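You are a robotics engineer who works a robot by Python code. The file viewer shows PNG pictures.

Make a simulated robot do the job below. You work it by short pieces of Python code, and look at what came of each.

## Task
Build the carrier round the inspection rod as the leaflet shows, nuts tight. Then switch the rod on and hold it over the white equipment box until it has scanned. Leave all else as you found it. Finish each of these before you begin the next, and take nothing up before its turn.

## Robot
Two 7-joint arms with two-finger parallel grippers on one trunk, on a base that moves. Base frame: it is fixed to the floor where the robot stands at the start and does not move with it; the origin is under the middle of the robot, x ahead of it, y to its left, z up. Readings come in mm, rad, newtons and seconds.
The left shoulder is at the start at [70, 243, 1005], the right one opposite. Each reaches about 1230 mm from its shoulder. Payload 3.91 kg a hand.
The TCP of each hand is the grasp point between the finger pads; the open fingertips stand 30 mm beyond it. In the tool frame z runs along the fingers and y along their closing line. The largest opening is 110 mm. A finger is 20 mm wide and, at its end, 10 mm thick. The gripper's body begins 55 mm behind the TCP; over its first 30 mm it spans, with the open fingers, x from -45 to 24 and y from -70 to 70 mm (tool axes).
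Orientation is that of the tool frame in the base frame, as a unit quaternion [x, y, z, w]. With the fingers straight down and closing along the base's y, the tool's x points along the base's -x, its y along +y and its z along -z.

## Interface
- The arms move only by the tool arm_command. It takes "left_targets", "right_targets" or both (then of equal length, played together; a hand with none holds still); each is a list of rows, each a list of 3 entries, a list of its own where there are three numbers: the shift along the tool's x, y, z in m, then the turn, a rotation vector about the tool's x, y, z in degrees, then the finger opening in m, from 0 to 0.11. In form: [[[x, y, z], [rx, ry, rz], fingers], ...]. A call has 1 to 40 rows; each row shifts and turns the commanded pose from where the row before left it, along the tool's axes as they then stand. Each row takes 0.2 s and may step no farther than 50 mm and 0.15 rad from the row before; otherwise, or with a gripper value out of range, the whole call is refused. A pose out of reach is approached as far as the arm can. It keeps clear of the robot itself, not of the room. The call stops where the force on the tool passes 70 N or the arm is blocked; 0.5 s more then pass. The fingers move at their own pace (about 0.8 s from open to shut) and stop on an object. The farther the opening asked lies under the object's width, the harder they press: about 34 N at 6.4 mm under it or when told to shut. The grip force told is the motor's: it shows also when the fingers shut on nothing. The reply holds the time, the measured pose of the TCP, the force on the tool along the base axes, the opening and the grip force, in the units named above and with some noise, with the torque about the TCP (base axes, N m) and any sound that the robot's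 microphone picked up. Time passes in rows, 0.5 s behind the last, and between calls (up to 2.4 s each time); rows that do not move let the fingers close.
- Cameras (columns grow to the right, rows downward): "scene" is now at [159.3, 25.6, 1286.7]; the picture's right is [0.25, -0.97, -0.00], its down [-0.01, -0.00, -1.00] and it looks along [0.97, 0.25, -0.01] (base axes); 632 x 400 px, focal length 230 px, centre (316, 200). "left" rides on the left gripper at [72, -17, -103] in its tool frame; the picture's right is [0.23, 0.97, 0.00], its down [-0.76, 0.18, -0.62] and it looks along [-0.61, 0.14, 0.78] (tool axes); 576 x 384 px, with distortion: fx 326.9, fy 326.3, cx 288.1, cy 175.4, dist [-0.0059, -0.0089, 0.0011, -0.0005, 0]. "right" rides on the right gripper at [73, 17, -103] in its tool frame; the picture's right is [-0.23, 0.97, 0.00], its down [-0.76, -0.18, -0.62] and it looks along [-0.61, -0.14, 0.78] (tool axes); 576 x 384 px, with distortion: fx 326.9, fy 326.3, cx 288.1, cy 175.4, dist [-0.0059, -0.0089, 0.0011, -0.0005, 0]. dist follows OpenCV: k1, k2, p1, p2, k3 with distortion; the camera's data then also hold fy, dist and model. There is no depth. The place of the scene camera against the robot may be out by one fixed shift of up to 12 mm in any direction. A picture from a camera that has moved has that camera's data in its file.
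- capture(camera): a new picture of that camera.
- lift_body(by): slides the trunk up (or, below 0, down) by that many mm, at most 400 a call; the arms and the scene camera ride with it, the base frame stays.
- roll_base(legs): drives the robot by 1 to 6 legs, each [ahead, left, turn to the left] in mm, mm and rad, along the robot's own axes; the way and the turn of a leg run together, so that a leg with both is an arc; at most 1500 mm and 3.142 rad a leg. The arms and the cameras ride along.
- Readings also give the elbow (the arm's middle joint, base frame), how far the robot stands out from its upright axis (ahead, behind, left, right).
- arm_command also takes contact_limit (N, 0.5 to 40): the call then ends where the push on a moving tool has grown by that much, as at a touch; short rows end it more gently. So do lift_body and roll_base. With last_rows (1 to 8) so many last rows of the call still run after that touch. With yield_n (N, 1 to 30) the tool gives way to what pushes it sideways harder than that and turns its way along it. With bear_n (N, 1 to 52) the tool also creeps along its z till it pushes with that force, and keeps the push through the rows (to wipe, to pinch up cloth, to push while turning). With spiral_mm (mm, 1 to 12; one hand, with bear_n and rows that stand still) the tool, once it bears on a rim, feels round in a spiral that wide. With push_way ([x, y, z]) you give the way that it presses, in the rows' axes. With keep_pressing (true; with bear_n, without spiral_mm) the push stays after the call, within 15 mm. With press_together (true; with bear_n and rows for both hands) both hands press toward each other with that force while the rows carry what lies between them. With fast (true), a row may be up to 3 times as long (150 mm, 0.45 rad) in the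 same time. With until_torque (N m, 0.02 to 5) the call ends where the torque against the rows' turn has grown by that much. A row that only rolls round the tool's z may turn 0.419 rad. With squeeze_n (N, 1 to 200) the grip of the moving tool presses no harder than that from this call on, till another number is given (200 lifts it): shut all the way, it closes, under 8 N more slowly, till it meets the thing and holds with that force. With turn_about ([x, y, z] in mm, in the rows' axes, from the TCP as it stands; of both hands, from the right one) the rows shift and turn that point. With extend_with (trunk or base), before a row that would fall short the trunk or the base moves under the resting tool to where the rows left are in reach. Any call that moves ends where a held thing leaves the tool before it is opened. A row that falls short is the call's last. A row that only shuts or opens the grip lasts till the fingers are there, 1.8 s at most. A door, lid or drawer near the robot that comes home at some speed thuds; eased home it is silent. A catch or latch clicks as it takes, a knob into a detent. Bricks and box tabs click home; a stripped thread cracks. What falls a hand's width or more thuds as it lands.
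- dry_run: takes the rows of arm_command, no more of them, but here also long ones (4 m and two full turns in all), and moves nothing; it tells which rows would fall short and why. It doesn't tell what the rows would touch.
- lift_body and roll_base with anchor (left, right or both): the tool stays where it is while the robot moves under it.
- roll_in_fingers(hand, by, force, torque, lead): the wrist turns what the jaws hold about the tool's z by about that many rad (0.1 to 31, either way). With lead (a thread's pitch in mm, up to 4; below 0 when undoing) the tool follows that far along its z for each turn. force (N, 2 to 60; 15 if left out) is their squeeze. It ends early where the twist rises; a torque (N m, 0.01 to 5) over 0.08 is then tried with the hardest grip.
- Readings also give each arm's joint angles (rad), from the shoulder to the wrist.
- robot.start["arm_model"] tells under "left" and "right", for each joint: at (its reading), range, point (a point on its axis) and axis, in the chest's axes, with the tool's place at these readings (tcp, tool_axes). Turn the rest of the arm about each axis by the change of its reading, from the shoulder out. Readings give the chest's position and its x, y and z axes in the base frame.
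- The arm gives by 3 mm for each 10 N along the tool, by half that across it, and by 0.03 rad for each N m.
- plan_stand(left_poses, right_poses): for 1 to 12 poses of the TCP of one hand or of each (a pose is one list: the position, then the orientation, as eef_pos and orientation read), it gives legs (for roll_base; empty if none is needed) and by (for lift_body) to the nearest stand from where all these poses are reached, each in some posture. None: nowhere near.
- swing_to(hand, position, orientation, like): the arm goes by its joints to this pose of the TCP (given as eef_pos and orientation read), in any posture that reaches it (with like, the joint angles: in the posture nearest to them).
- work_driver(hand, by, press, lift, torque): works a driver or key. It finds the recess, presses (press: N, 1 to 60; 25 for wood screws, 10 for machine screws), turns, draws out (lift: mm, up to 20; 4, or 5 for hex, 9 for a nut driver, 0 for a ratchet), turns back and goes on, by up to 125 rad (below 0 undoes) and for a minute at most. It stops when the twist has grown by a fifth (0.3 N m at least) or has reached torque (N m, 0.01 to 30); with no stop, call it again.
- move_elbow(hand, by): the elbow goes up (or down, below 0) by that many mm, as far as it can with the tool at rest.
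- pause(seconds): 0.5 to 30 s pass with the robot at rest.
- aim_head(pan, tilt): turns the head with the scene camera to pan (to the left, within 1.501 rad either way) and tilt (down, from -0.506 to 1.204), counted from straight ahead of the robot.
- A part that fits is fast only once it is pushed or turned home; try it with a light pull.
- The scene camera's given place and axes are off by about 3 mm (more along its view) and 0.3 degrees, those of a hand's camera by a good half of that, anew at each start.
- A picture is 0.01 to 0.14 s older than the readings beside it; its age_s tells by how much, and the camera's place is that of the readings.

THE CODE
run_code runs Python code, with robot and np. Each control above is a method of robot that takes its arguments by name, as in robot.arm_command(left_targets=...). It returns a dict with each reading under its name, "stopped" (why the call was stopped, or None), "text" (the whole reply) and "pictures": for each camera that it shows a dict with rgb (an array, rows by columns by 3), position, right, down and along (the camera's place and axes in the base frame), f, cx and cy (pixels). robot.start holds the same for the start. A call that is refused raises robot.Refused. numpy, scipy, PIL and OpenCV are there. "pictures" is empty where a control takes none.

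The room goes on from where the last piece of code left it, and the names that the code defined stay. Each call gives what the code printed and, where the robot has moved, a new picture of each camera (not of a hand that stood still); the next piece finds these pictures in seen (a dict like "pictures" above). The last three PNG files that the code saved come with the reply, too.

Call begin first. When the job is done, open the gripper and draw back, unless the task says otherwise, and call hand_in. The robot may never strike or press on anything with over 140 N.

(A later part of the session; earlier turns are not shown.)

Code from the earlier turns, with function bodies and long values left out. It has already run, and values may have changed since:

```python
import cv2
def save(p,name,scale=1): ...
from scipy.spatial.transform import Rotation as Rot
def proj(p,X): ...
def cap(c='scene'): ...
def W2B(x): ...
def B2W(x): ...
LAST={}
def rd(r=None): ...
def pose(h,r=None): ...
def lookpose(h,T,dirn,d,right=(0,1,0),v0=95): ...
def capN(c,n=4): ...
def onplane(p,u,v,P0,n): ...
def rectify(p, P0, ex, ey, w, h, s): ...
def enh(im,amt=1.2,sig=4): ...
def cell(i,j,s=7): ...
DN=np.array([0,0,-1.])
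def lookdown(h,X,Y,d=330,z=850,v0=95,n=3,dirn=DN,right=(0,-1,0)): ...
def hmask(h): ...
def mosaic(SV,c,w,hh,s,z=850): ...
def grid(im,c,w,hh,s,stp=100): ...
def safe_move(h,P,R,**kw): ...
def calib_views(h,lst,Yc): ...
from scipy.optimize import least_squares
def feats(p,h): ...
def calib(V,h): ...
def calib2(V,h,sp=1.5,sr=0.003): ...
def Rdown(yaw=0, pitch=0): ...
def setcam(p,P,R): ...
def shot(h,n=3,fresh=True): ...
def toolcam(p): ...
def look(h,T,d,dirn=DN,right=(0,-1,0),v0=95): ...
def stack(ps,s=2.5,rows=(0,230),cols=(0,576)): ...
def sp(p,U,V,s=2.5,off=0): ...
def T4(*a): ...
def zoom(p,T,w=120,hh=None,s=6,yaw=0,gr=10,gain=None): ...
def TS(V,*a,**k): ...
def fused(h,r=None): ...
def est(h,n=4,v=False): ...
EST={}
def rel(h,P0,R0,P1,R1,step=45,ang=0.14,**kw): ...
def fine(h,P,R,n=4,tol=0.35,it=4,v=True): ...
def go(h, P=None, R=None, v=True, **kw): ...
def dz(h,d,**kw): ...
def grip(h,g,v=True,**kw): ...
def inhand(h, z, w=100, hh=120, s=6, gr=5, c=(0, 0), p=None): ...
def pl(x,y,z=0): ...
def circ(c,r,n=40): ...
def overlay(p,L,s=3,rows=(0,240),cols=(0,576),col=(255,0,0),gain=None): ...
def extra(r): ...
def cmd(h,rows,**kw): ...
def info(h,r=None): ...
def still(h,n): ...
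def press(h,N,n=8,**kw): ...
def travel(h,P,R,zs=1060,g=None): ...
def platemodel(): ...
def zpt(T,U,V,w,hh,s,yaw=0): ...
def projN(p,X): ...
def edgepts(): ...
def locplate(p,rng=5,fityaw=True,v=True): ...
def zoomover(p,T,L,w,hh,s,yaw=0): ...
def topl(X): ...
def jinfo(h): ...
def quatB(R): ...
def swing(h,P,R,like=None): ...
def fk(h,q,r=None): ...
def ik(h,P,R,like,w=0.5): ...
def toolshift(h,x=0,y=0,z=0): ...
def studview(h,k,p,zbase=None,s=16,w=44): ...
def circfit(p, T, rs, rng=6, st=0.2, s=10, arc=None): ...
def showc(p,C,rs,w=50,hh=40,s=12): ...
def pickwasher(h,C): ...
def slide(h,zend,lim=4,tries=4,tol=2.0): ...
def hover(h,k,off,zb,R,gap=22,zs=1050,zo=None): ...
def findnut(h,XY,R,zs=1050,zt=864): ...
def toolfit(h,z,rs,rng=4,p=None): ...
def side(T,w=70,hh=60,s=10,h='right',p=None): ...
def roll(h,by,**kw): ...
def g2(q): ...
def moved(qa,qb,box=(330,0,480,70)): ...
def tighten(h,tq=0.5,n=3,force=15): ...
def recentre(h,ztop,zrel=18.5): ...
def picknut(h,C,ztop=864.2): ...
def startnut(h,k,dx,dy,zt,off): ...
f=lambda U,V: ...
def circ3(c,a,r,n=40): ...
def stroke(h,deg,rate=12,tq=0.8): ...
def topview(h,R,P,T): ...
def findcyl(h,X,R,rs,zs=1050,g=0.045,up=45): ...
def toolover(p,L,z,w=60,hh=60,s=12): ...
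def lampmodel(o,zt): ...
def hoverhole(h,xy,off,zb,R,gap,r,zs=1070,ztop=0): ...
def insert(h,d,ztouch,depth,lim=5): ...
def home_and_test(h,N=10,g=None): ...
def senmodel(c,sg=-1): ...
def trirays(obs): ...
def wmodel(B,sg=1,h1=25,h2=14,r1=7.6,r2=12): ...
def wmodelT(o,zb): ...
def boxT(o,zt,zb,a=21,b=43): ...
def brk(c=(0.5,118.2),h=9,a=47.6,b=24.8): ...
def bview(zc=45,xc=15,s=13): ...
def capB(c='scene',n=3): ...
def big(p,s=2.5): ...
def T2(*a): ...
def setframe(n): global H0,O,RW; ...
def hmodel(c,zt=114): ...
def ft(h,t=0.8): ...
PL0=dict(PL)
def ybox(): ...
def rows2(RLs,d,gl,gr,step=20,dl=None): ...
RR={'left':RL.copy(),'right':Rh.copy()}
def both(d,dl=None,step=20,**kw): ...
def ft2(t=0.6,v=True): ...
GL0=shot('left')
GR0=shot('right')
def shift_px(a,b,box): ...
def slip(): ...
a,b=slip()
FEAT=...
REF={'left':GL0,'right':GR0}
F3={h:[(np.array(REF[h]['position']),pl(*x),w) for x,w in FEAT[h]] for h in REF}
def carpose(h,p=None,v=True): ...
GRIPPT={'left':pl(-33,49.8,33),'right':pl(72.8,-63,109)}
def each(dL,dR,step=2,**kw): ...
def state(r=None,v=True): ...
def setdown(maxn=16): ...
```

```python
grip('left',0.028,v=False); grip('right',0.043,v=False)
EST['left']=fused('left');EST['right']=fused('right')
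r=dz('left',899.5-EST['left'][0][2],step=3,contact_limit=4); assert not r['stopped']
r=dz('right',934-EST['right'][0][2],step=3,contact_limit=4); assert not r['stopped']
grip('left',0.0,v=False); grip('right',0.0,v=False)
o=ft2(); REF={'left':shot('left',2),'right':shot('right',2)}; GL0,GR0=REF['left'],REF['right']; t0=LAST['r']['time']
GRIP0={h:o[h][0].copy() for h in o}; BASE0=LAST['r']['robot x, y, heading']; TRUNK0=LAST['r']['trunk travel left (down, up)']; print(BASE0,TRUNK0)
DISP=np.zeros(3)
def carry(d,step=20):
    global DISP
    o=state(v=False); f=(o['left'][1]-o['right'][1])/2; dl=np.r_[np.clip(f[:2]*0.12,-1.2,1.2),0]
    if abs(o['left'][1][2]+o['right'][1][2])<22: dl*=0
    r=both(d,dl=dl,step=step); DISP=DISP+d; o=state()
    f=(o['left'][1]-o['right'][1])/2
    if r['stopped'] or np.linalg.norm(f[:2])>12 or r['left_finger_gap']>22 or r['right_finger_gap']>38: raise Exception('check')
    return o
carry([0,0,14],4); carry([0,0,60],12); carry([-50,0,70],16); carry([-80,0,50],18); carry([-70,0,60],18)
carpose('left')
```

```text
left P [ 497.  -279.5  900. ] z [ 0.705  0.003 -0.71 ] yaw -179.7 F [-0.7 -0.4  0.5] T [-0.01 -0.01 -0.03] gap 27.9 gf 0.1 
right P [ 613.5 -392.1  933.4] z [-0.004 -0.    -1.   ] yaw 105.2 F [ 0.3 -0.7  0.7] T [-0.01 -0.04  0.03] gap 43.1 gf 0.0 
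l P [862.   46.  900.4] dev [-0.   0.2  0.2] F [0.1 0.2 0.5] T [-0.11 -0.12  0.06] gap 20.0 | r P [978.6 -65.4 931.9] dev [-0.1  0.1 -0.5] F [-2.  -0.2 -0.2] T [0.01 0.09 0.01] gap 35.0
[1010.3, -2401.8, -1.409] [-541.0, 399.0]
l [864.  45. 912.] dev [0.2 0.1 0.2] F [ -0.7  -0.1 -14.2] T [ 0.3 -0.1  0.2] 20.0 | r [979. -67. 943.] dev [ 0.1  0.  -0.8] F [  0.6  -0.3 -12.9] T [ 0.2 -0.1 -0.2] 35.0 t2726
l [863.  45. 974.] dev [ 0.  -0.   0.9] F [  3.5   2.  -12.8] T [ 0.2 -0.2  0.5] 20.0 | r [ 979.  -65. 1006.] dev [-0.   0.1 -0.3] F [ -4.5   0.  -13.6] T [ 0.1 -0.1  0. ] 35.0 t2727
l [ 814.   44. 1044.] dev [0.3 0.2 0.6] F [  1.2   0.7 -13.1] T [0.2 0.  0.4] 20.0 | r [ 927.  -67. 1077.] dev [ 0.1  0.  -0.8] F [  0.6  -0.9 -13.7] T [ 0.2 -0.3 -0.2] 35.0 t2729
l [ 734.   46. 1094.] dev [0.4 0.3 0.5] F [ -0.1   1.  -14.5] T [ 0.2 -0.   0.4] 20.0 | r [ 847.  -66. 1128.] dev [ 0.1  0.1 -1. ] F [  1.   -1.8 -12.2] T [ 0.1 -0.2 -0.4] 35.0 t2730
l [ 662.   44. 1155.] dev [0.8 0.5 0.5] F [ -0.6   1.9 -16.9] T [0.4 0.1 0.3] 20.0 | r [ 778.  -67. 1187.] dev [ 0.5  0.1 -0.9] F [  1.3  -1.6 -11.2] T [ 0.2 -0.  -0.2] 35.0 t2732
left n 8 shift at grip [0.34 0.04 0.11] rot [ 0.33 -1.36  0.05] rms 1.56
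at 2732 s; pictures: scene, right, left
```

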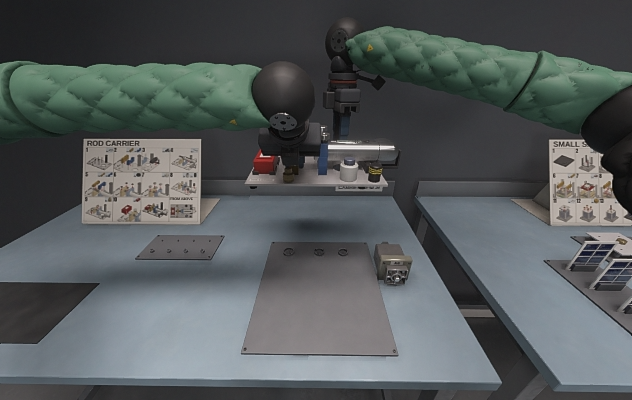

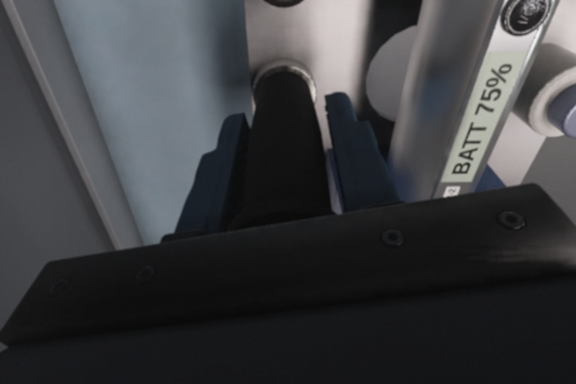

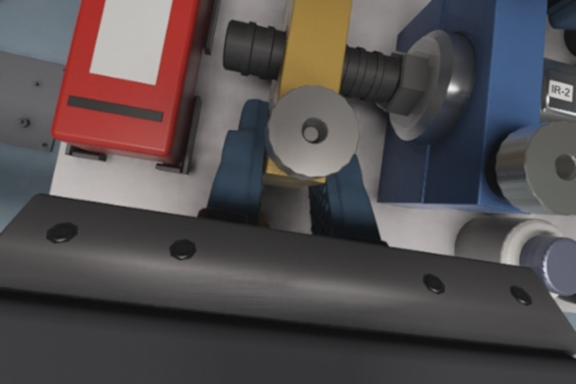

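```python
for i in range(4): carry([0,0,75],16)
jinfo('left');jinfo('right')
def drive(legs,**kw):
    r=robot.roll_base(legs=[[float(x) for x in l] for l in legs],**kw);rd(r);extra(r);o=state();print('  base',r['robot x, y, heading'])
    if r['stopped'] or abs(o['left'][1][2]+o['right'][1][2])<20: raise Exception('check')
    return r
def to_local(X,Y):
    b=np.array(LAST['r']['robot x, y, heading']);t=W2B([X,Y,0]);d=t[:2]-b[:2];c,s=np.cos(b[2]),np.sin(b[2])
    return c*d[0]+s*d[1],-s*d[0]+c*d[1]
drive([[-850,-350,0]])
drive([[0,0,0.158-LAST['r']['robot x, y, heading'][2]]])
setframe('box')
a_,l_=to_local(-1150,-60); print(a_,l_)
drive([[a_,l_,0]])
r=robot.lift_body(by=LAST['r']['trunk travel left (down, up)'][1]-6);rd(r);extra(r);o=state()
r=robot.aim_head(pan=0,tilt=0.0);rd(r)
print(B2W(list(r['robot x, y, heading'][:2])+[0]),r['robot x, y, heading'][2],o['left'][3],o['right'][3],r['stands out'])
carpose('left')
```

```text
l [ 663.   47. 1231.] dev [0.8 0.5 0.3] F [ -0.7   0.7 -17.2] T [0.5 0.3 0.2] 20.0 | r [ 777.  -67. 1262.] dev [-0.   0.2 -0.8] F [  1.5  -0.1 -10.6] T [ 0.2 -0.3 -0.3] 35.0 t2733
l [ 664.   46. 1306.] dev [0.7 0.2 0.2] F [ -0.4   1.2 -16.5] T [ 0.5 -0.1  0.3] 20.0 | r [ 777.  -66. 1338.] dev [ 0.2  0.2 -0.7] F [ 1.6 -1.  -9. ] T [ 0.1  0.1 -0.3] 35.0 t2735
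l [ 666.   46. 1379.] dev [0.6 0.1 0.2] F [ -1.9   0.3 -16.4] T [ 0.4 -0.1  0.1] 20.0 | r [ 779.  -66. 1412.] dev [ 0.1  0.2 -0.7] F [  1.8  -0.4 -11.6] T [ 0.1 -0.  -0.2] 35.0 t2736
l [ 667.   47. 1455.] dev [0.6 0.1 0.3] F [ -2.2   5.8 -17.2] T [ 0.4 -0.   0.4] 20.0 | r [ 779.  -65. 1488.] dev [ 0.3  0.6 -0.2] F [ 0.2 -5.8 -8.2] T [ 0.2  0.3 -0. ] 35.0 t2738
left [ 2.24  0.55 -1.36  1.82 -1.64  1.75  1.25] elbow [  72.  173. 1402.]
right [ 2.44  0.32 -1.89  1.1  -0.82  1.92  2.1 ] elbow [  60. -704. 1493.]
l [ 668.   45. 1453.] dev [0.7 0.5 0.3] F [ -3.5   5.3 -19.5] T [ 0.4 -0.1  0.4] 20.0 | r [ 782.  -68. 1485.] dev [ 0.3  0.7 -0.3] F [ 2.8 -5.1 -8.1] T [ 0.2  0.3 -0. ] 35.0 t2743
  base [529.9, -1609.4, -1.405]
l [ 668.   43. 1454.] dev [0.8 0.3 0.2] F [ -2.1   5.  -18.8] T [ 0.5 -0.   0.4] 20.0 | r [ 780.  -69. 1487.] dev [ 0.4  0.6 -0.5] F [ 2.1 -5.5 -8.3] T [ 0.2  0.2 -0.1] 35.0 t2747
  base [528.0, -1609.5, 0.131]
-78.66842755152229 1322.4092417350885
l [ 668.   45. 1454.] dev [0.9 0.3 0.2] F [  0.1  -1.  -15.1] T [0.4 0.  0.2] 20.0 | r [ 780.  -69. 1486.] dev [ 0.4  0.6 -0.7] F [ -0.2   0.9 -12.8] T [ 0.1 -0.2 -0.2] 35.2 t2754
  base [276.9, -310.2, 0.132]
l [ 667.   44. 1843.] dev [1.  0.3 0.1] F [  0.2  -0.9 -16.6] T [ 0.5 -0.2  0.2] 20.0 | r [ 782.  -69. 1877.] dev [ 0.4  0.6 -0.7] F [  0.5  -0.2 -11.6] T [-0.   0.  -0.3] 35.2 t2760
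[-1150.53   -61.64     0.  ] 0.132 [ 437.558  496.529 1796.9  ] [ 416.467 -381.836 1883.1  ] [846.0, 270.0, 582.0, 477.0]
left n 5 shift at grip [-10.16   2.83   0.85] rot [ -5.46  19.67 -12.33] rms 6.4
at 2761 s; pictures: scene, right, left
```

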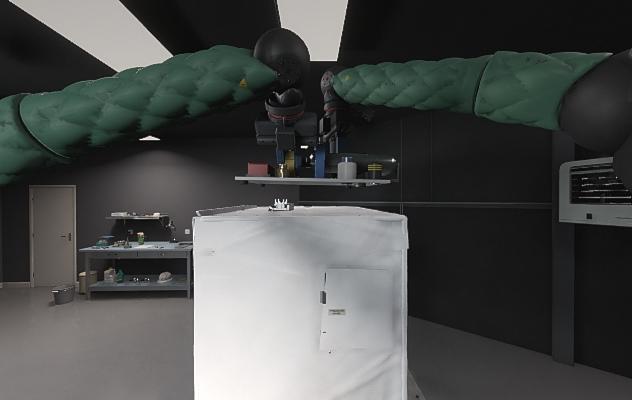

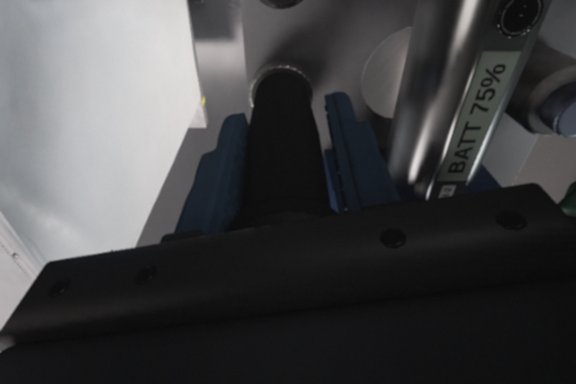

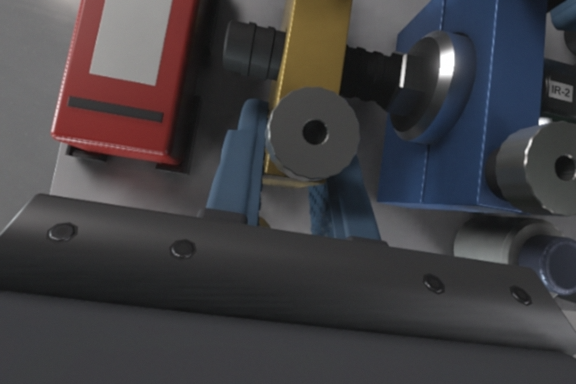

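```python
def disp(p=None):
    p=p or cap('right');im=p['rgb'][0:215,400:576];im=cv2.resize(im,None,fx=3,fy=3,interpolation=cv2.INTER_CUBIC)
    M=cv2.getRotationMatrix2D((235,350),-70,1);M[:,2]+=(15,-270)
    im=cv2.warpAffine(im,M,(500,160)).astype(float);return np.clip(im*220/np.percentile(im,95),0,255).astype(np.uint8)
drive([[590,0,0]])
ims=[disp()]
for i in range(4):
    r=robot.pause(seconds=1.5);rd(r);extra(r);ims.append(disp())
print(B2W(r['right_eef_pos']),B2W(r['left_eef_pos']),r['time'])
save(np.vstack(ims),'a.png')
```

```text
l [ 667.   43. 1845.] dev [1.  0.1 0. ] F [  0.6  -1.1 -15.2] T [ 0.5 -0.1  0.2] 20.0 | r [ 780.  -70. 1877.] dev [ 0.5  0.5 -0.9] F [ -0.2   2.  -12.1] T [-0.  -0.  -0.3] 35.2 t2768
  base [864.9, -232.3, 0.136]
[ 221.472 -163.889 1877.3  ] [ 112.43   -47.481 1843.7  ] 2774.3
at 2774 s; pictures: scene, right, left, a.png
```

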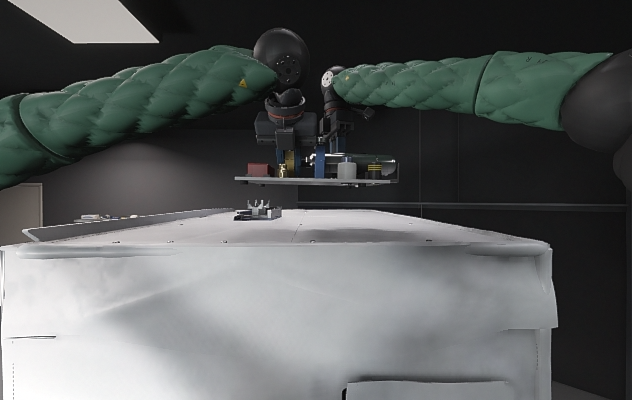

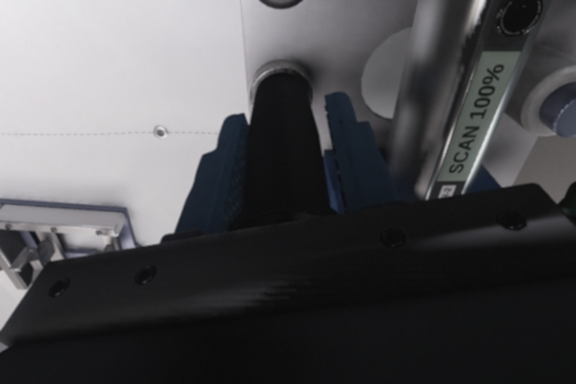

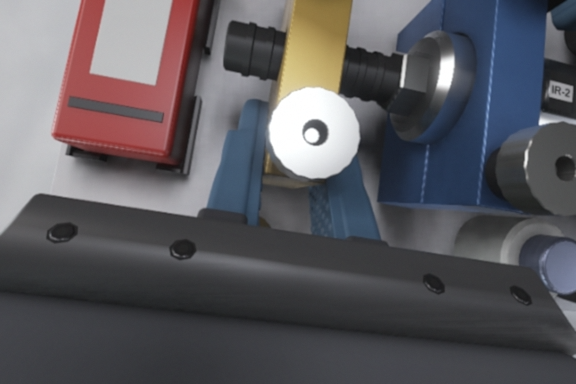

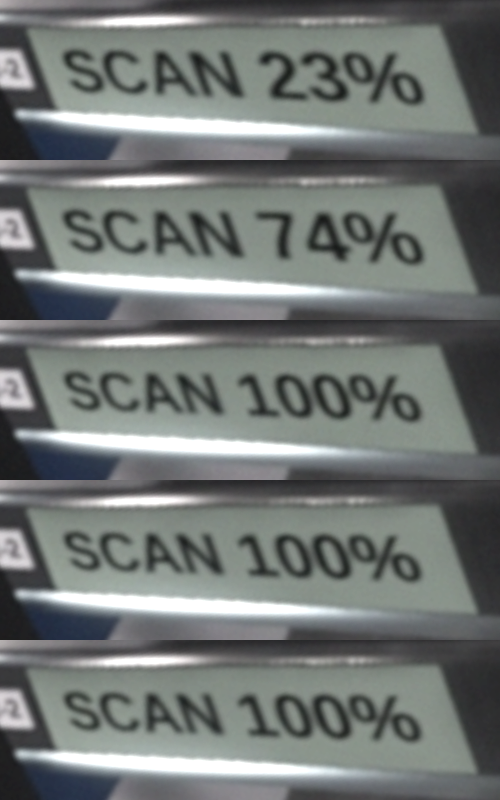

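```python
r=robot.pause(seconds=3);rd(r);extra(r);ims=[disp()]
drive([[-600,0,0]]); ims.append(disp())
r=robot.lift_body(by=LAST['r']['trunk travel left (down, up)'][1]-399);rd(r);extra(r);o=state()
setframe('bench')
a_,l_=to_local(-1210,-680); print(a_,l_)
drive([[a_,l_,0]])
drive([[0,0,BASE0[2]-LAST['r']['robot x, y, heading'][2]]])
Wb=B2W(list(BASE0[:2])+[0])
a_,l_=to_local(Wb[0]-120,Wb[1]); drive([[a_,l_,0]])
dh=BASE0[2]-LAST['r']['robot x, y, heading'][2]
if abs(dh)>0.006: drive([[0,0,dh]])
a_,l_=to_local(Wb[0],Wb[1]); drive([[a_,l_,0]])
r=robot.aim_head(pan=0,tilt=0.3);rd(r)
ims.append(disp()); save(np.vstack(ims),'a.png'); print(BASE0,r['trunk travel left (down, up)'])
```

```text
l [ 669.   42. 1842.] dev [1.2 0.4 0.2] F [  0.1   1.5 -14.1] T [0.4 0.3 0.1] 20.0 | r [ 781.  -72. 1876.] dev [ 0.4  0.6 -0.9] F [  0.4   0.6 -12.5] T [ 0.  -0.5 -0.2] 35.0 t2781
  base [265.6, -313.6, 0.145]
l [ 664.   42. 1451.] dev [1.2 0.4 0.1] F [  0.3  -2.4 -15.1] T [ 0.5 -0.   0.1] 20.0 | r [ 777.  -72. 1484.] dev [ 0.3  0.3 -0.8] F [  0.9   2.2 -11.8] T [-0.  -0.1 -0.3] 35.0 t2786
75.48838052802225 -1332.7338845193099
l [ 667.   48. 1450.] dev [1.2 0.4 0.1] F [  0.9  -1.7 -15.5] T [0.5 0.2 0. ] 20.0 | r [ 780.  -67. 1483.] dev [ 0.4  0.4 -0.6] F [ -0.1   2.  -12.3] T [-0.1 -0.3 -0.2] 35.0 t2794
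  base [509.2, -1603.5, 0.118]
l [ 662.   43. 1449.] dev [1.2 0.2 0.1] F [ -2.    0.8 -15.6] T [ 0.4 -0.1  0.3] 20.0 | r [ 774.  -70. 1481.] dev [ 0.1  0.2 -0.7] F [  1.8  -0.6 -10.6] T [ 0.1  0.1 -0.3] 35.0 t2799
  base [512.2, -1607.8, -1.411]
l [ 660.   44. 1450.] dev [1.5 0.1 0.1] F [  1.1  -0.7 -15.7] T [0.4 0.1 0.2] 20.0 | r [ 774.  -69. 1484.] dev [-0.   0.1 -0.6] F [ -0.9   0.6 -11.8] T [ 0.  -0.2 -0.3] 35.0 t2807
  base [995.5, -2295.1, -1.413]
l [ 665.   47. 1449.] dev [ 1.4  0.1 -0.2] F [  1.5  -1.3 -13.8] T [0.3 0.3 0.1] 20.0 | r [ 778.  -68. 1480.] dev [-0.1  0.3 -0.7] F [  0.2   1.8 -12.9] T [ 0.1 -0.5 -0.3] 35.0 t2809
  base [1008.7, -2404.7, -1.411]
[1010.3, -2401.8, -1.409] [-544.0, 396.0]
at 2810 s; pictures: scene, right, left, a.png
```

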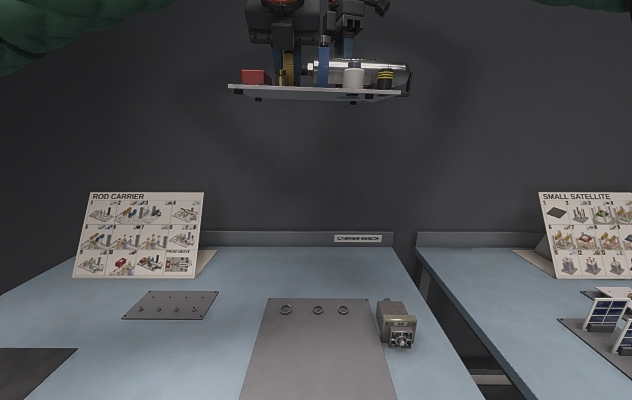

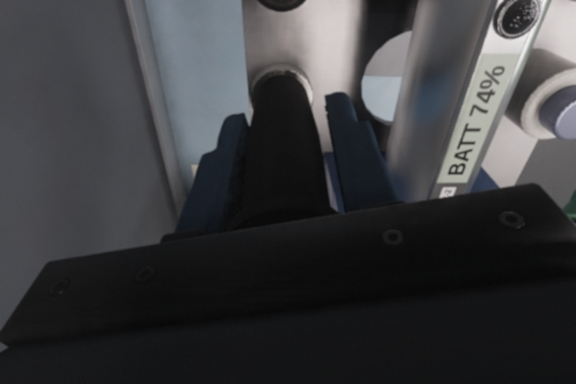

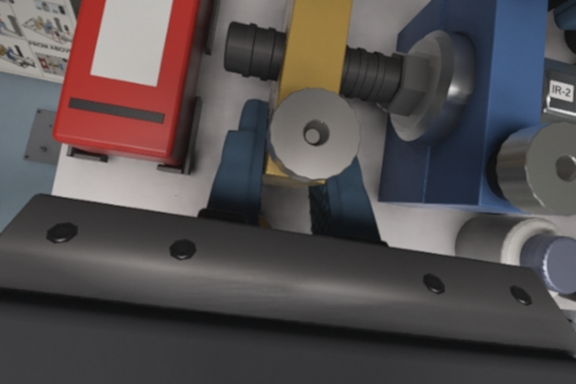

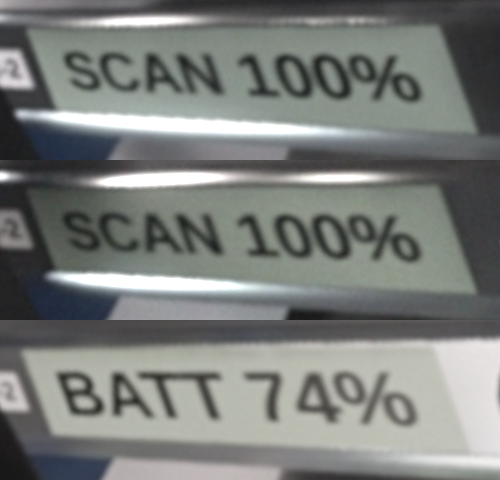

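```python
for i in range(4): carry([0,0,-75],16)
carry([70,0,-60],18); carry([80,0,-50],18); carry([40,0,-60],16)
r=robot.aim_head(pan=0,tilt=0.5);rd(r)
jinfo('left');jinfo('right')
PRw=pose('right')[0]; tgt=np.array([604.5,-390,934+28]); d=tgt-PRw; print(PRw,d)
assert np.linalg.norm(d[:2])<25 and -75<d[2]<-30
carry(d,10)
```

```text
l [ 665.   48. 1373.] dev [ 1.7  0.2 -0.2] F [  0.7  -3.1 -14.5] T [0.6 0.  0.1] 20.0 | r [ 776.  -67. 1405.] dev [-0.2  0.2 -0.9] F [ -0.7   4.1 -13.4] T [-0.2 -0.2 -0.4] 35.0 t2811
l [ 664.   51. 1299.] dev [ 1.7  0.2 -0.6] F [  0.7  -7.4 -13.4] T [ 0.5  0.1 -0.1] 20.0 | r [ 777.  -66. 1330.] dev [-0.2  0.1 -1. ] F [ -1.4   7.1 -12.7] T [-0.1 -0.3 -0.5] 35.0 t2813
l [ 664.   51. 1225.] dev [ 2.   0.3 -0.5] F [  1.8  -7.5 -13.5] T [0.7 0.  0. ] 20.0 | r [ 777.  -66. 1255.] dev [-0.5  0.2 -1. ] F [ -3.6   6.7 -13.5] T [-0.2 -0.2 -0.6] 35.0 t2814
l [ 662.   53. 1150.] dev [ 2.  -0.  -0.5] F [  0.6  -4.6 -14.8] T [ 0.7 -0.2 -0. ] 19.8 | r [ 773.  -64. 1181.] dev [-0.2  0.1 -1.1] F [ -0.8   5.8 -13. ] T [-0.2  0.1 -0.5] 35.0 t2816
l [ 733.   53. 1088.] dev [ 2.   0.2 -0.4] F [  0.2  -3.7 -15.3] T [ 0.7  0.1 -0.1] 20.0 | r [ 844.  -66. 1119.] dev [-0.4  0.3 -0.8] F [ -0.1   3.1 -12.7] T [-0.2 -0.2 -0.4] 35.0 t2817
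l [ 813.   54. 1039.] dev [ 2.1 -0.  -0.7] F [  0.8  -6.6 -15.1] T [ 0.7  0.  -0.2] 20.1 | r [ 923.  -64. 1068.] dev [-0.2  0.3 -0.9] F [ -1.5   7.6 -12.9] T [-0.2 -0.2 -0.5] 35.1 t2819
l [853.  55. 977.] dev [ 1.9 -0.1 -0.9] F [ -0.8  -5.5 -14.4] T [ 0.6 -0.3 -0.4] 20.1 | r [ 964.  -64. 1008.] dev [-0.4  0.3 -1. ] F [  2.    5.6 -13.1] T [-0.1 -0.  -0.4] 35.1 t2820
left [ 1.72  0.6  -1.72  1.91 -2.27  1.31  1.41] elbow [ 163.  189. 1167.]
right [ 1.96  0.3  -2.07  1.19 -1.09  1.38  2.07] elbow [ 200. -703. 1289.]
[ 600.865 -392.823 1008.2  ] [  3.635   2.823 -46.2  ]
l [857.  58. 933.] dev [ 1.7 -0.  -0.9] F [ -0.4  -5.1 -13. ] T [ 0.5 -0.3 -0.4] 20.1 | r [967. -59. 964.] dev [-0.5 -0.1 -0.7] F [  0.8   4.4 -14.7] T [-0.2 -0.1 -0.2] 35.1 t2823
at 2823 s; pictures: scene, right, left
```

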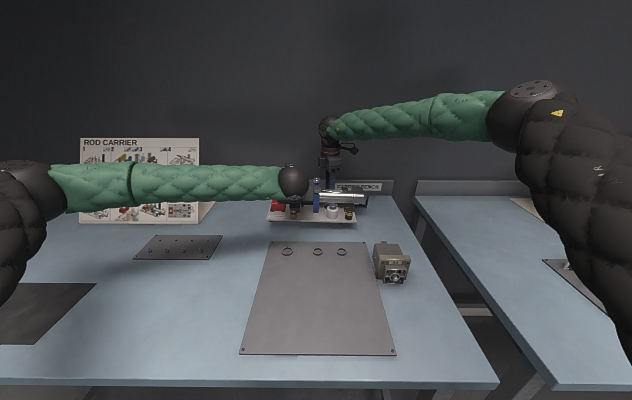

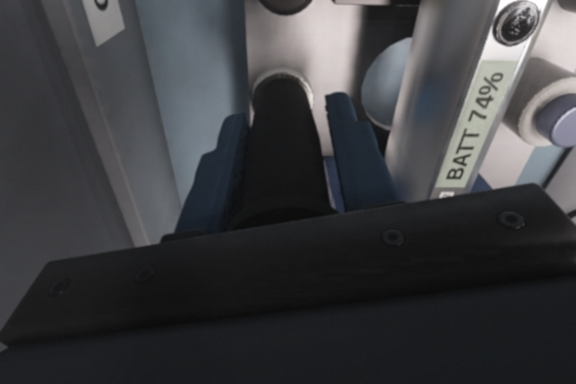

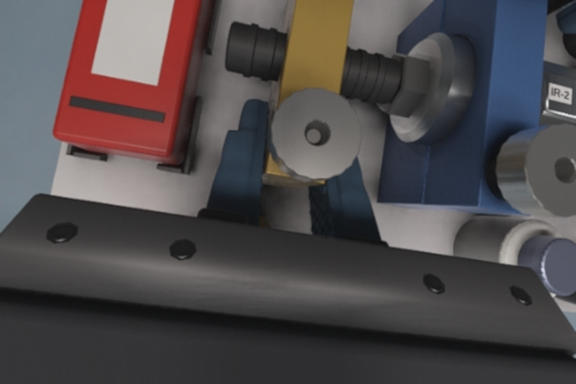

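```python
each([0,-0.8,-17],[0,0.8,-14],step=4)
print(setdown(22))
```

```text
l [857.  57. 916.] dev [ 1.4 -0.1 -0.6] F [  0.2  -3.5 -11. ] T [ 0.3 -0.3 -0.3] 20.1 | r [967. -59. 948.] dev [-0.6 -0.1 -0.4] F [ -1.1   3.7 -14.7] T [-0.2 -0.2 -0. ] 35.1 t2824
l [857.  58. 913.] dev [ 1.4  0.  -0.8] F [ -1.2  -4.2 -10.6] T [ 0.4 -0.2 -0.4] 20.1 | r [966. -59. 946.] dev [-0.3 -0.1 -0.7] F [  1.    3.5 -15.2] T [-0.2 -0.3 -0. ] 35.1 t2825
l [857.  57. 910.] dev [ 1.2 -0.1 -0.7] F [ -1.4  -1.4 -11.5] T [ 0.3  0.1 -0.1] 19.9 | r [967. -59. 944.] dev [-0.2 -0.1 -0.4] F [  1.1   2.  -16.6] T [-0.2 -0.7 -0.3] 35.1 t2826
l [856.  57. 908.] dev [ 1.1 -0.1 -0.4] F [ -1.2   0.5 -11.4] T [ 0.1 -0.3 -0.2] 19.9 | r [967. -58. 942.] dev [-0.2 -0.1 -0.3] F [  1.4  -1.1 -15.9] T [-0.1 -0.2  0.1] 35.1 t2826
l [856.  57. 907.] dev [ 1.2  0.1 -0.2] F [  2.1  -0.6 -12.5] T [0.3 0.1 0.1] 19.9 | r [966. -58. 939.] dev [-0.1  0.1 -0.1] F [ -2.3   0.6 -14.8] T [-0.1 -0.4  0.1] 35.1 t2827
l [856.  57. 904.] dev [ 1.   0.3 -0.3] F [ 3.  -2.8 -9.3] T [0.1 0.2 0.1] 19.9 | r [968. -57. 939.] dev [-0.2  0.2 -0.2] F [  0.1   2.7 -11.1] T [-0.2 -0.3 -0.1] 35.1 t2828
l [856.  58. 903.] dev [ 0.3  0.6 -0.4] F [ 1.8  0.8 -5.7] T [-0.3  0.3 -0.1] 19.9 | r [966. -56. 938.] dev [-0.6  0.7 -0.7] F [  4.    3.2 -10.8] T [-0.3 -0.1 -0.2] 35.0 t2829
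l [856.  58. 901.] dev [ 0.2  0.6 -0.5] F [ 3.6  1.6 -4.1] T [-0.5  0.4 -0.2] 19.9 | r [968. -56. 936.] dev [-0.7  1.1 -0.5] F [ 4.3  5.2 -7.1] T [-0.5  0.4 -0.2] 35.0 t2830
l [856.  58. 900.] dev [ 0.2  0.7 -0.5] F [ 3.4  2.7 -2.2] T [-0.3  0.4 -0.1] 19.8 | r [968. -56. 935.] dev [-0.6  1.3 -0.4] F [ 3.5  1.9 -6.6] T [-0.3  0.5 -0.2] 35.1 t2830
l [857.  58. 901.] dev [ 0.2  0.7 -0.5] F [ 3.3 -0.9 -2.4] T [-0.4  0.4 -0.1] 19.8 | r [969. -57. 934.] dev [-0.5  1.6 -0.6] F [ 2.9  2.8 -5.1] T [-0.4  0.5 -0.2] 35.1 t2830
l [857.  58. 901.] dev [ 0.2  0.5 -0.4] F [ 3.  -0.6  0.8] T [-0.4  0.3 -0.2] 19.8 | r [969. -56. 934.] dev [-0.3  0.9 -0.6] F [-1.2 -0.  -2.2] T [ 0.   0.  -0.3] 35.1 t2831
True
at 2831 s; pictures: scene, right, left
```

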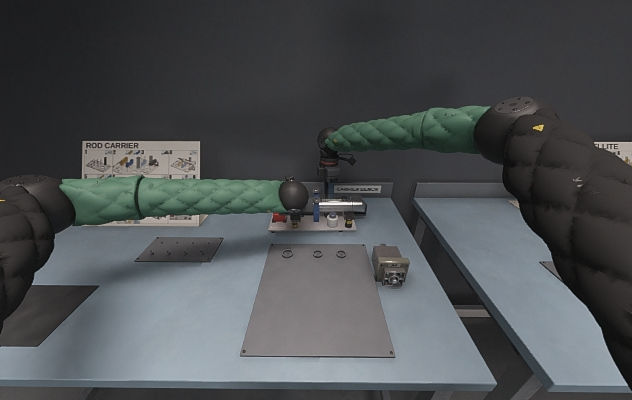

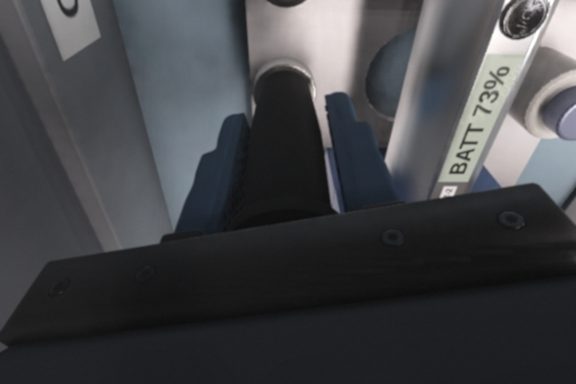

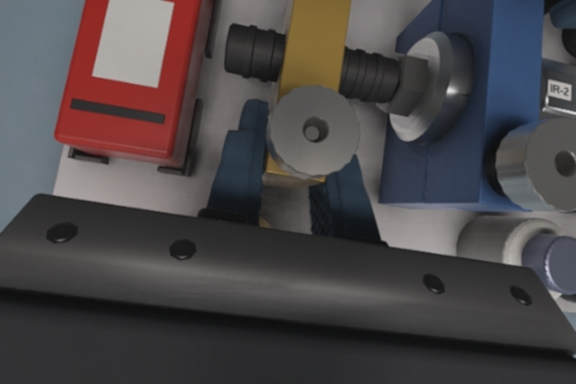

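```python
grip('left',0.036); grip('right',0.046)
EST['left']=fused('left');EST['right']=fused('right')
r=go('left',EST['left'][0]-EST['left'][1][:,2]*100,step=10,contact_limit=4); assert not r['stopped']
r=dz('right',115,step=10,contact_limit=4); assert not r['stopped']
go('right',[560,-560,1130],Rdown(165),v=False); grip('right',0.11,v=False)
grip('left',0.11,v=False)
r=safe_move('left',np.array([400,-335,1010.]),Rdown(180,55)); jinfo('left')
pS=shot('left')
r=safe_move('left',np.array([280,-20,1150.]),Rdown(180)); jinfo('left')
P,R=lookpose('right',pl(0,-20,40),DN,330,right=(0,-1,0),v0=100)
r=safe_move('right',P,R); jinfo('right'); pT=shot('right')
PLf=locplate(pT,rng=12); print(PLf,PL0)
save(big(pS),'a.png'); save(zoom(pT,pl(0,-20,30),420,240,4,0,gr=50),'b.png')
```

```text
left P [ 493.1 -270.2  900.6] z [ 0.708  0.023 -0.706] yaw -179.6 F [-0.6 -0.4  0.7] T [-0.02 -0.01  0.02] gap 35.9 gf 0.0 
right P [ 607.  -382.2  934.4] z [-0.008 -0.    -1.   ] yaw 104.8 F [-0.9 -0.5 -0.9] T [-0.01 -0.01  0.  ] gap 46.5 gf 0.1 
left P [ 425.8 -272.8  967.7] z [ 0.708  0.02  -0.706] yaw -179.7 F [-0.7 -0.9  0. ] T [0.01 0.01 0.01] gap 35.9 gf 0.0 
right P [ 606.8 -381.7 1044. ] z [-0.008 -0.    -1.   ] yaw 104.8 F [-0.1 -0.1  0.2] T [-0.01  0.01  0.  ] gap 46.5 gf 0.1 
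left [ 1.7   0.54 -1.66  2.1  -2.46  1.51  1.62] elbow [ 182.  159. 1159.]
left [ 1.9   1.06 -1.46  2.01 -1.25  1.84  0.99] elbow [ -16.  365. 1197.]
right [ 2.07  0.45 -1.91  1.63 -1.55  1.25  0.94] elbow [ 153. -777. 1326.]
plate fit [-2.2   8.88] 0.73 inl 66 / 189 nx 47 ny 19
{'c': array([ 533.984, -320.849,  864.   ]), 'yaw': np.float64(0.9013651866566839)} {'c': array([ 531.157, -327.569,  864.   ]), 'yaw': np.float64(0.5968952133171025)}
at 2858 s; pictures: scene, right, left, a.png, b.png
```

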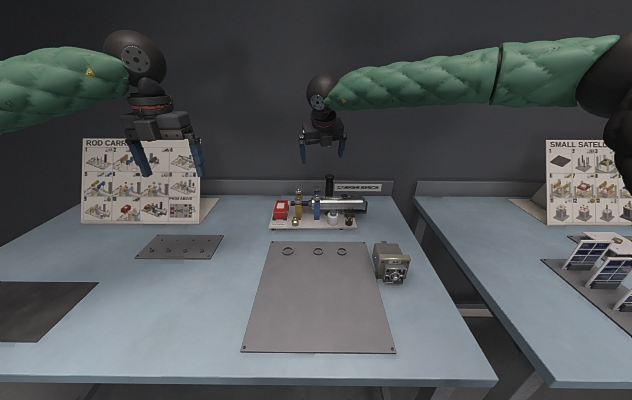

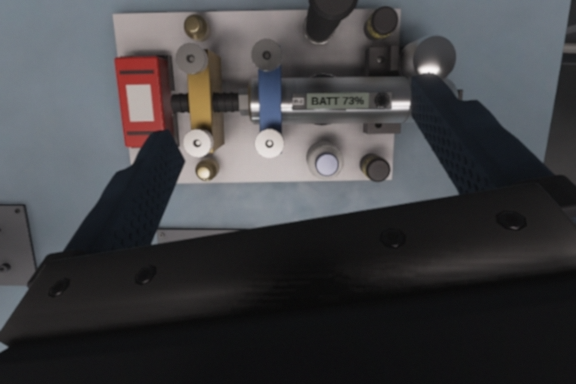

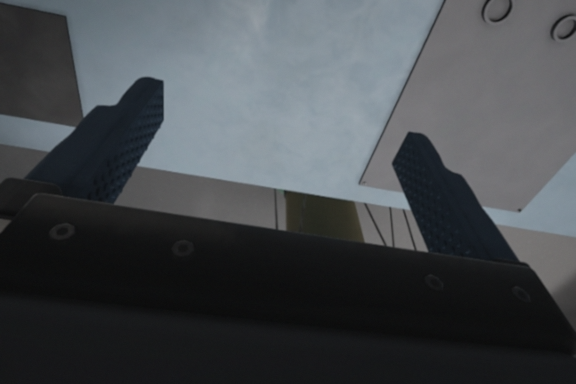

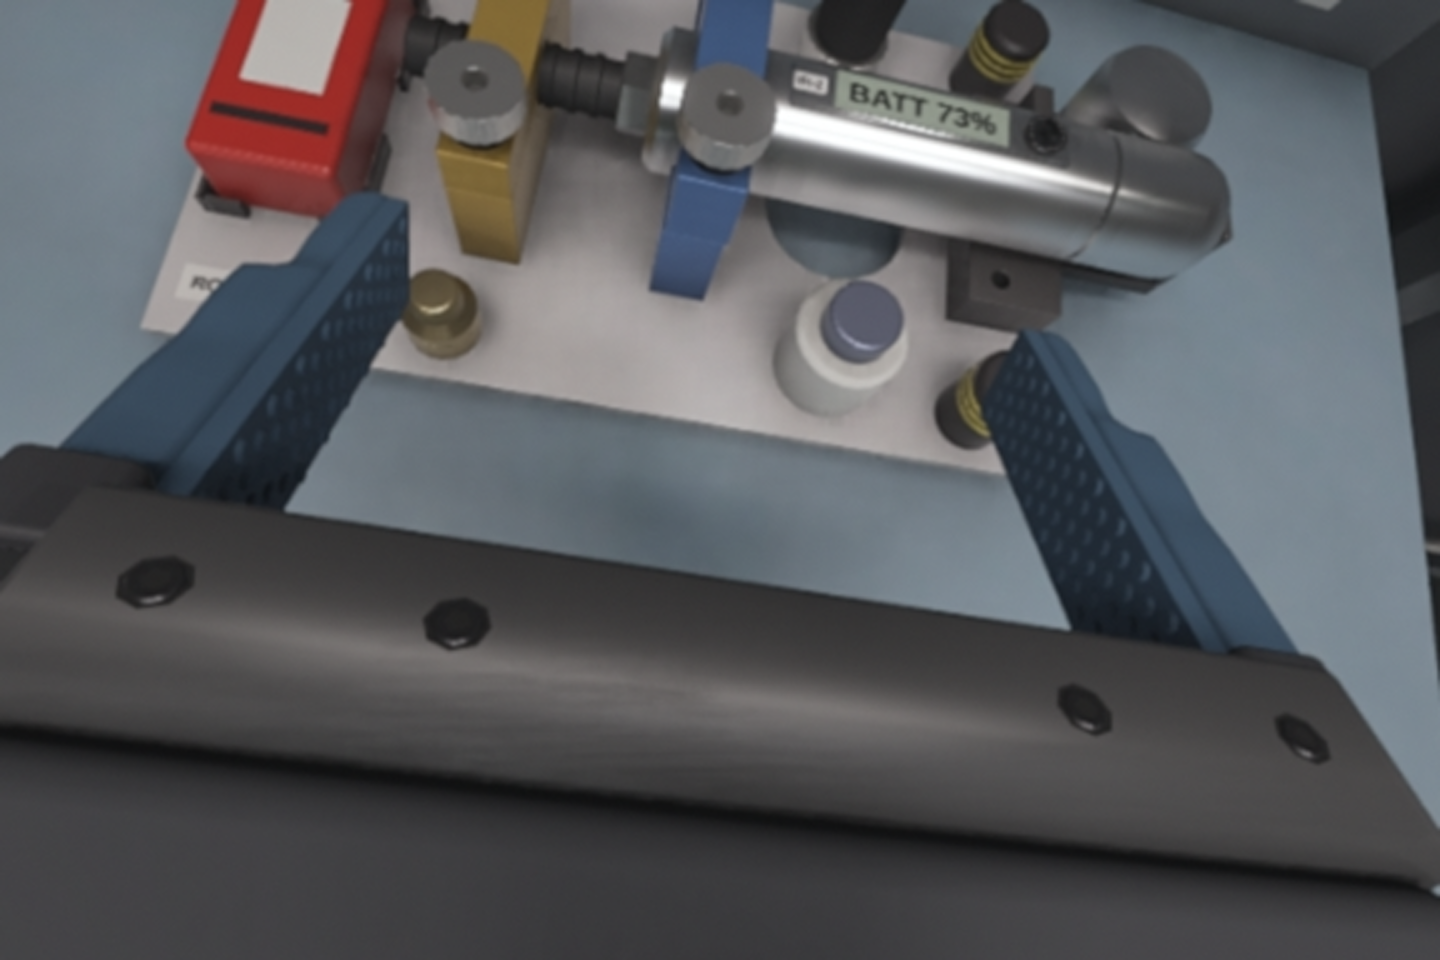

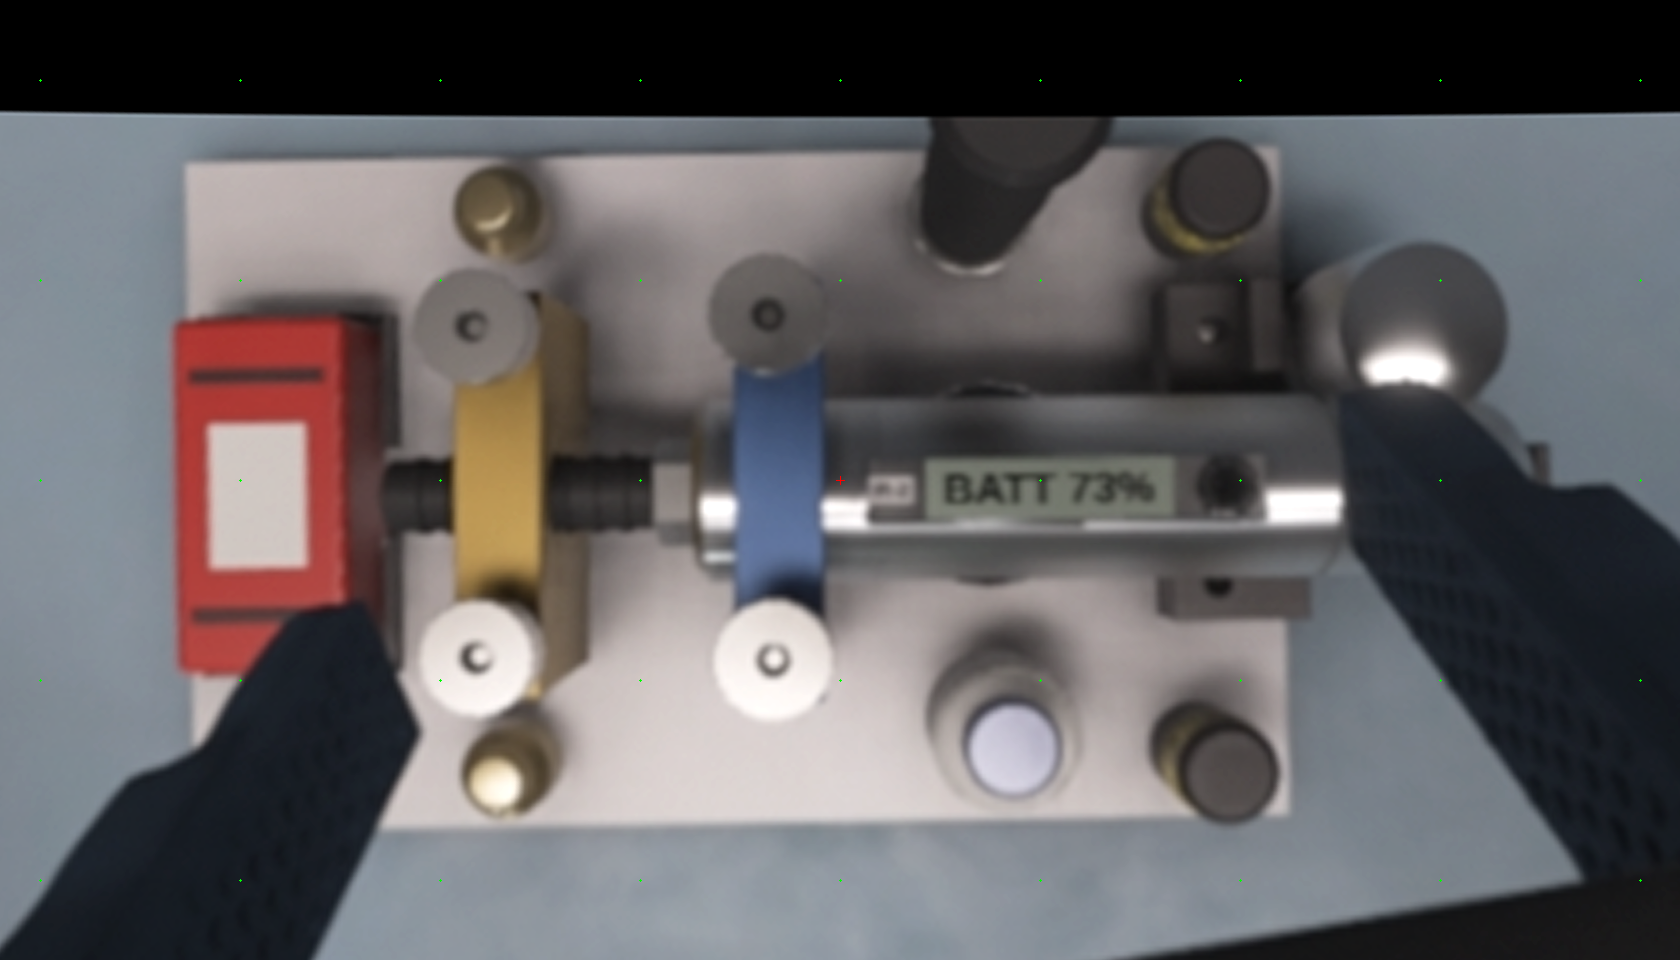

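```python
r=safe_move('right',np.array([280,-580,1150.]),Rdown(180)); jinfo('right')
r=robot.pause(seconds=1); rd(r); extra(r); info('right'); info('left')
```

```text
right [ 2.25  0.94 -1.89  2.01 -1.13  1.62  1.02] elbow [ -16. -990. 1305.]
right P [ 282.6 -580.1 1150.9] z [ 0.  0. -1.] yaw -179.6 F [-0.4  0.4  0.9] T [ 0.02 -0.01  0.03] gap 109.9 gf 0.1 
left P [ 281.3  -18.4 1149.5] z [ 0.002 -0.009 -1.   ] yaw 179.5 F [0.  0.  0.6] T [-0.01  0.02 -0.03] gap 109.8 gf 0.1
at 2861 s; pictures: scene, right
```

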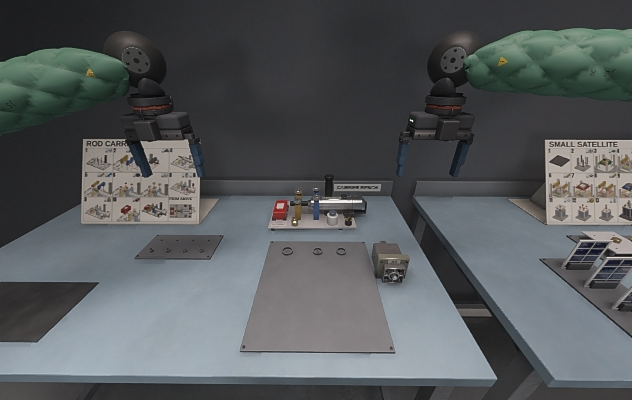

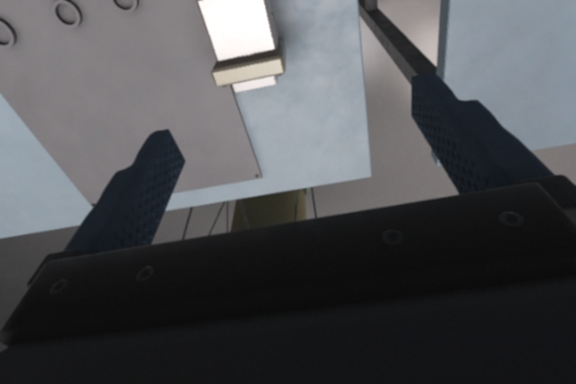

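Request:
hand_in()

```text
Handed in.
```

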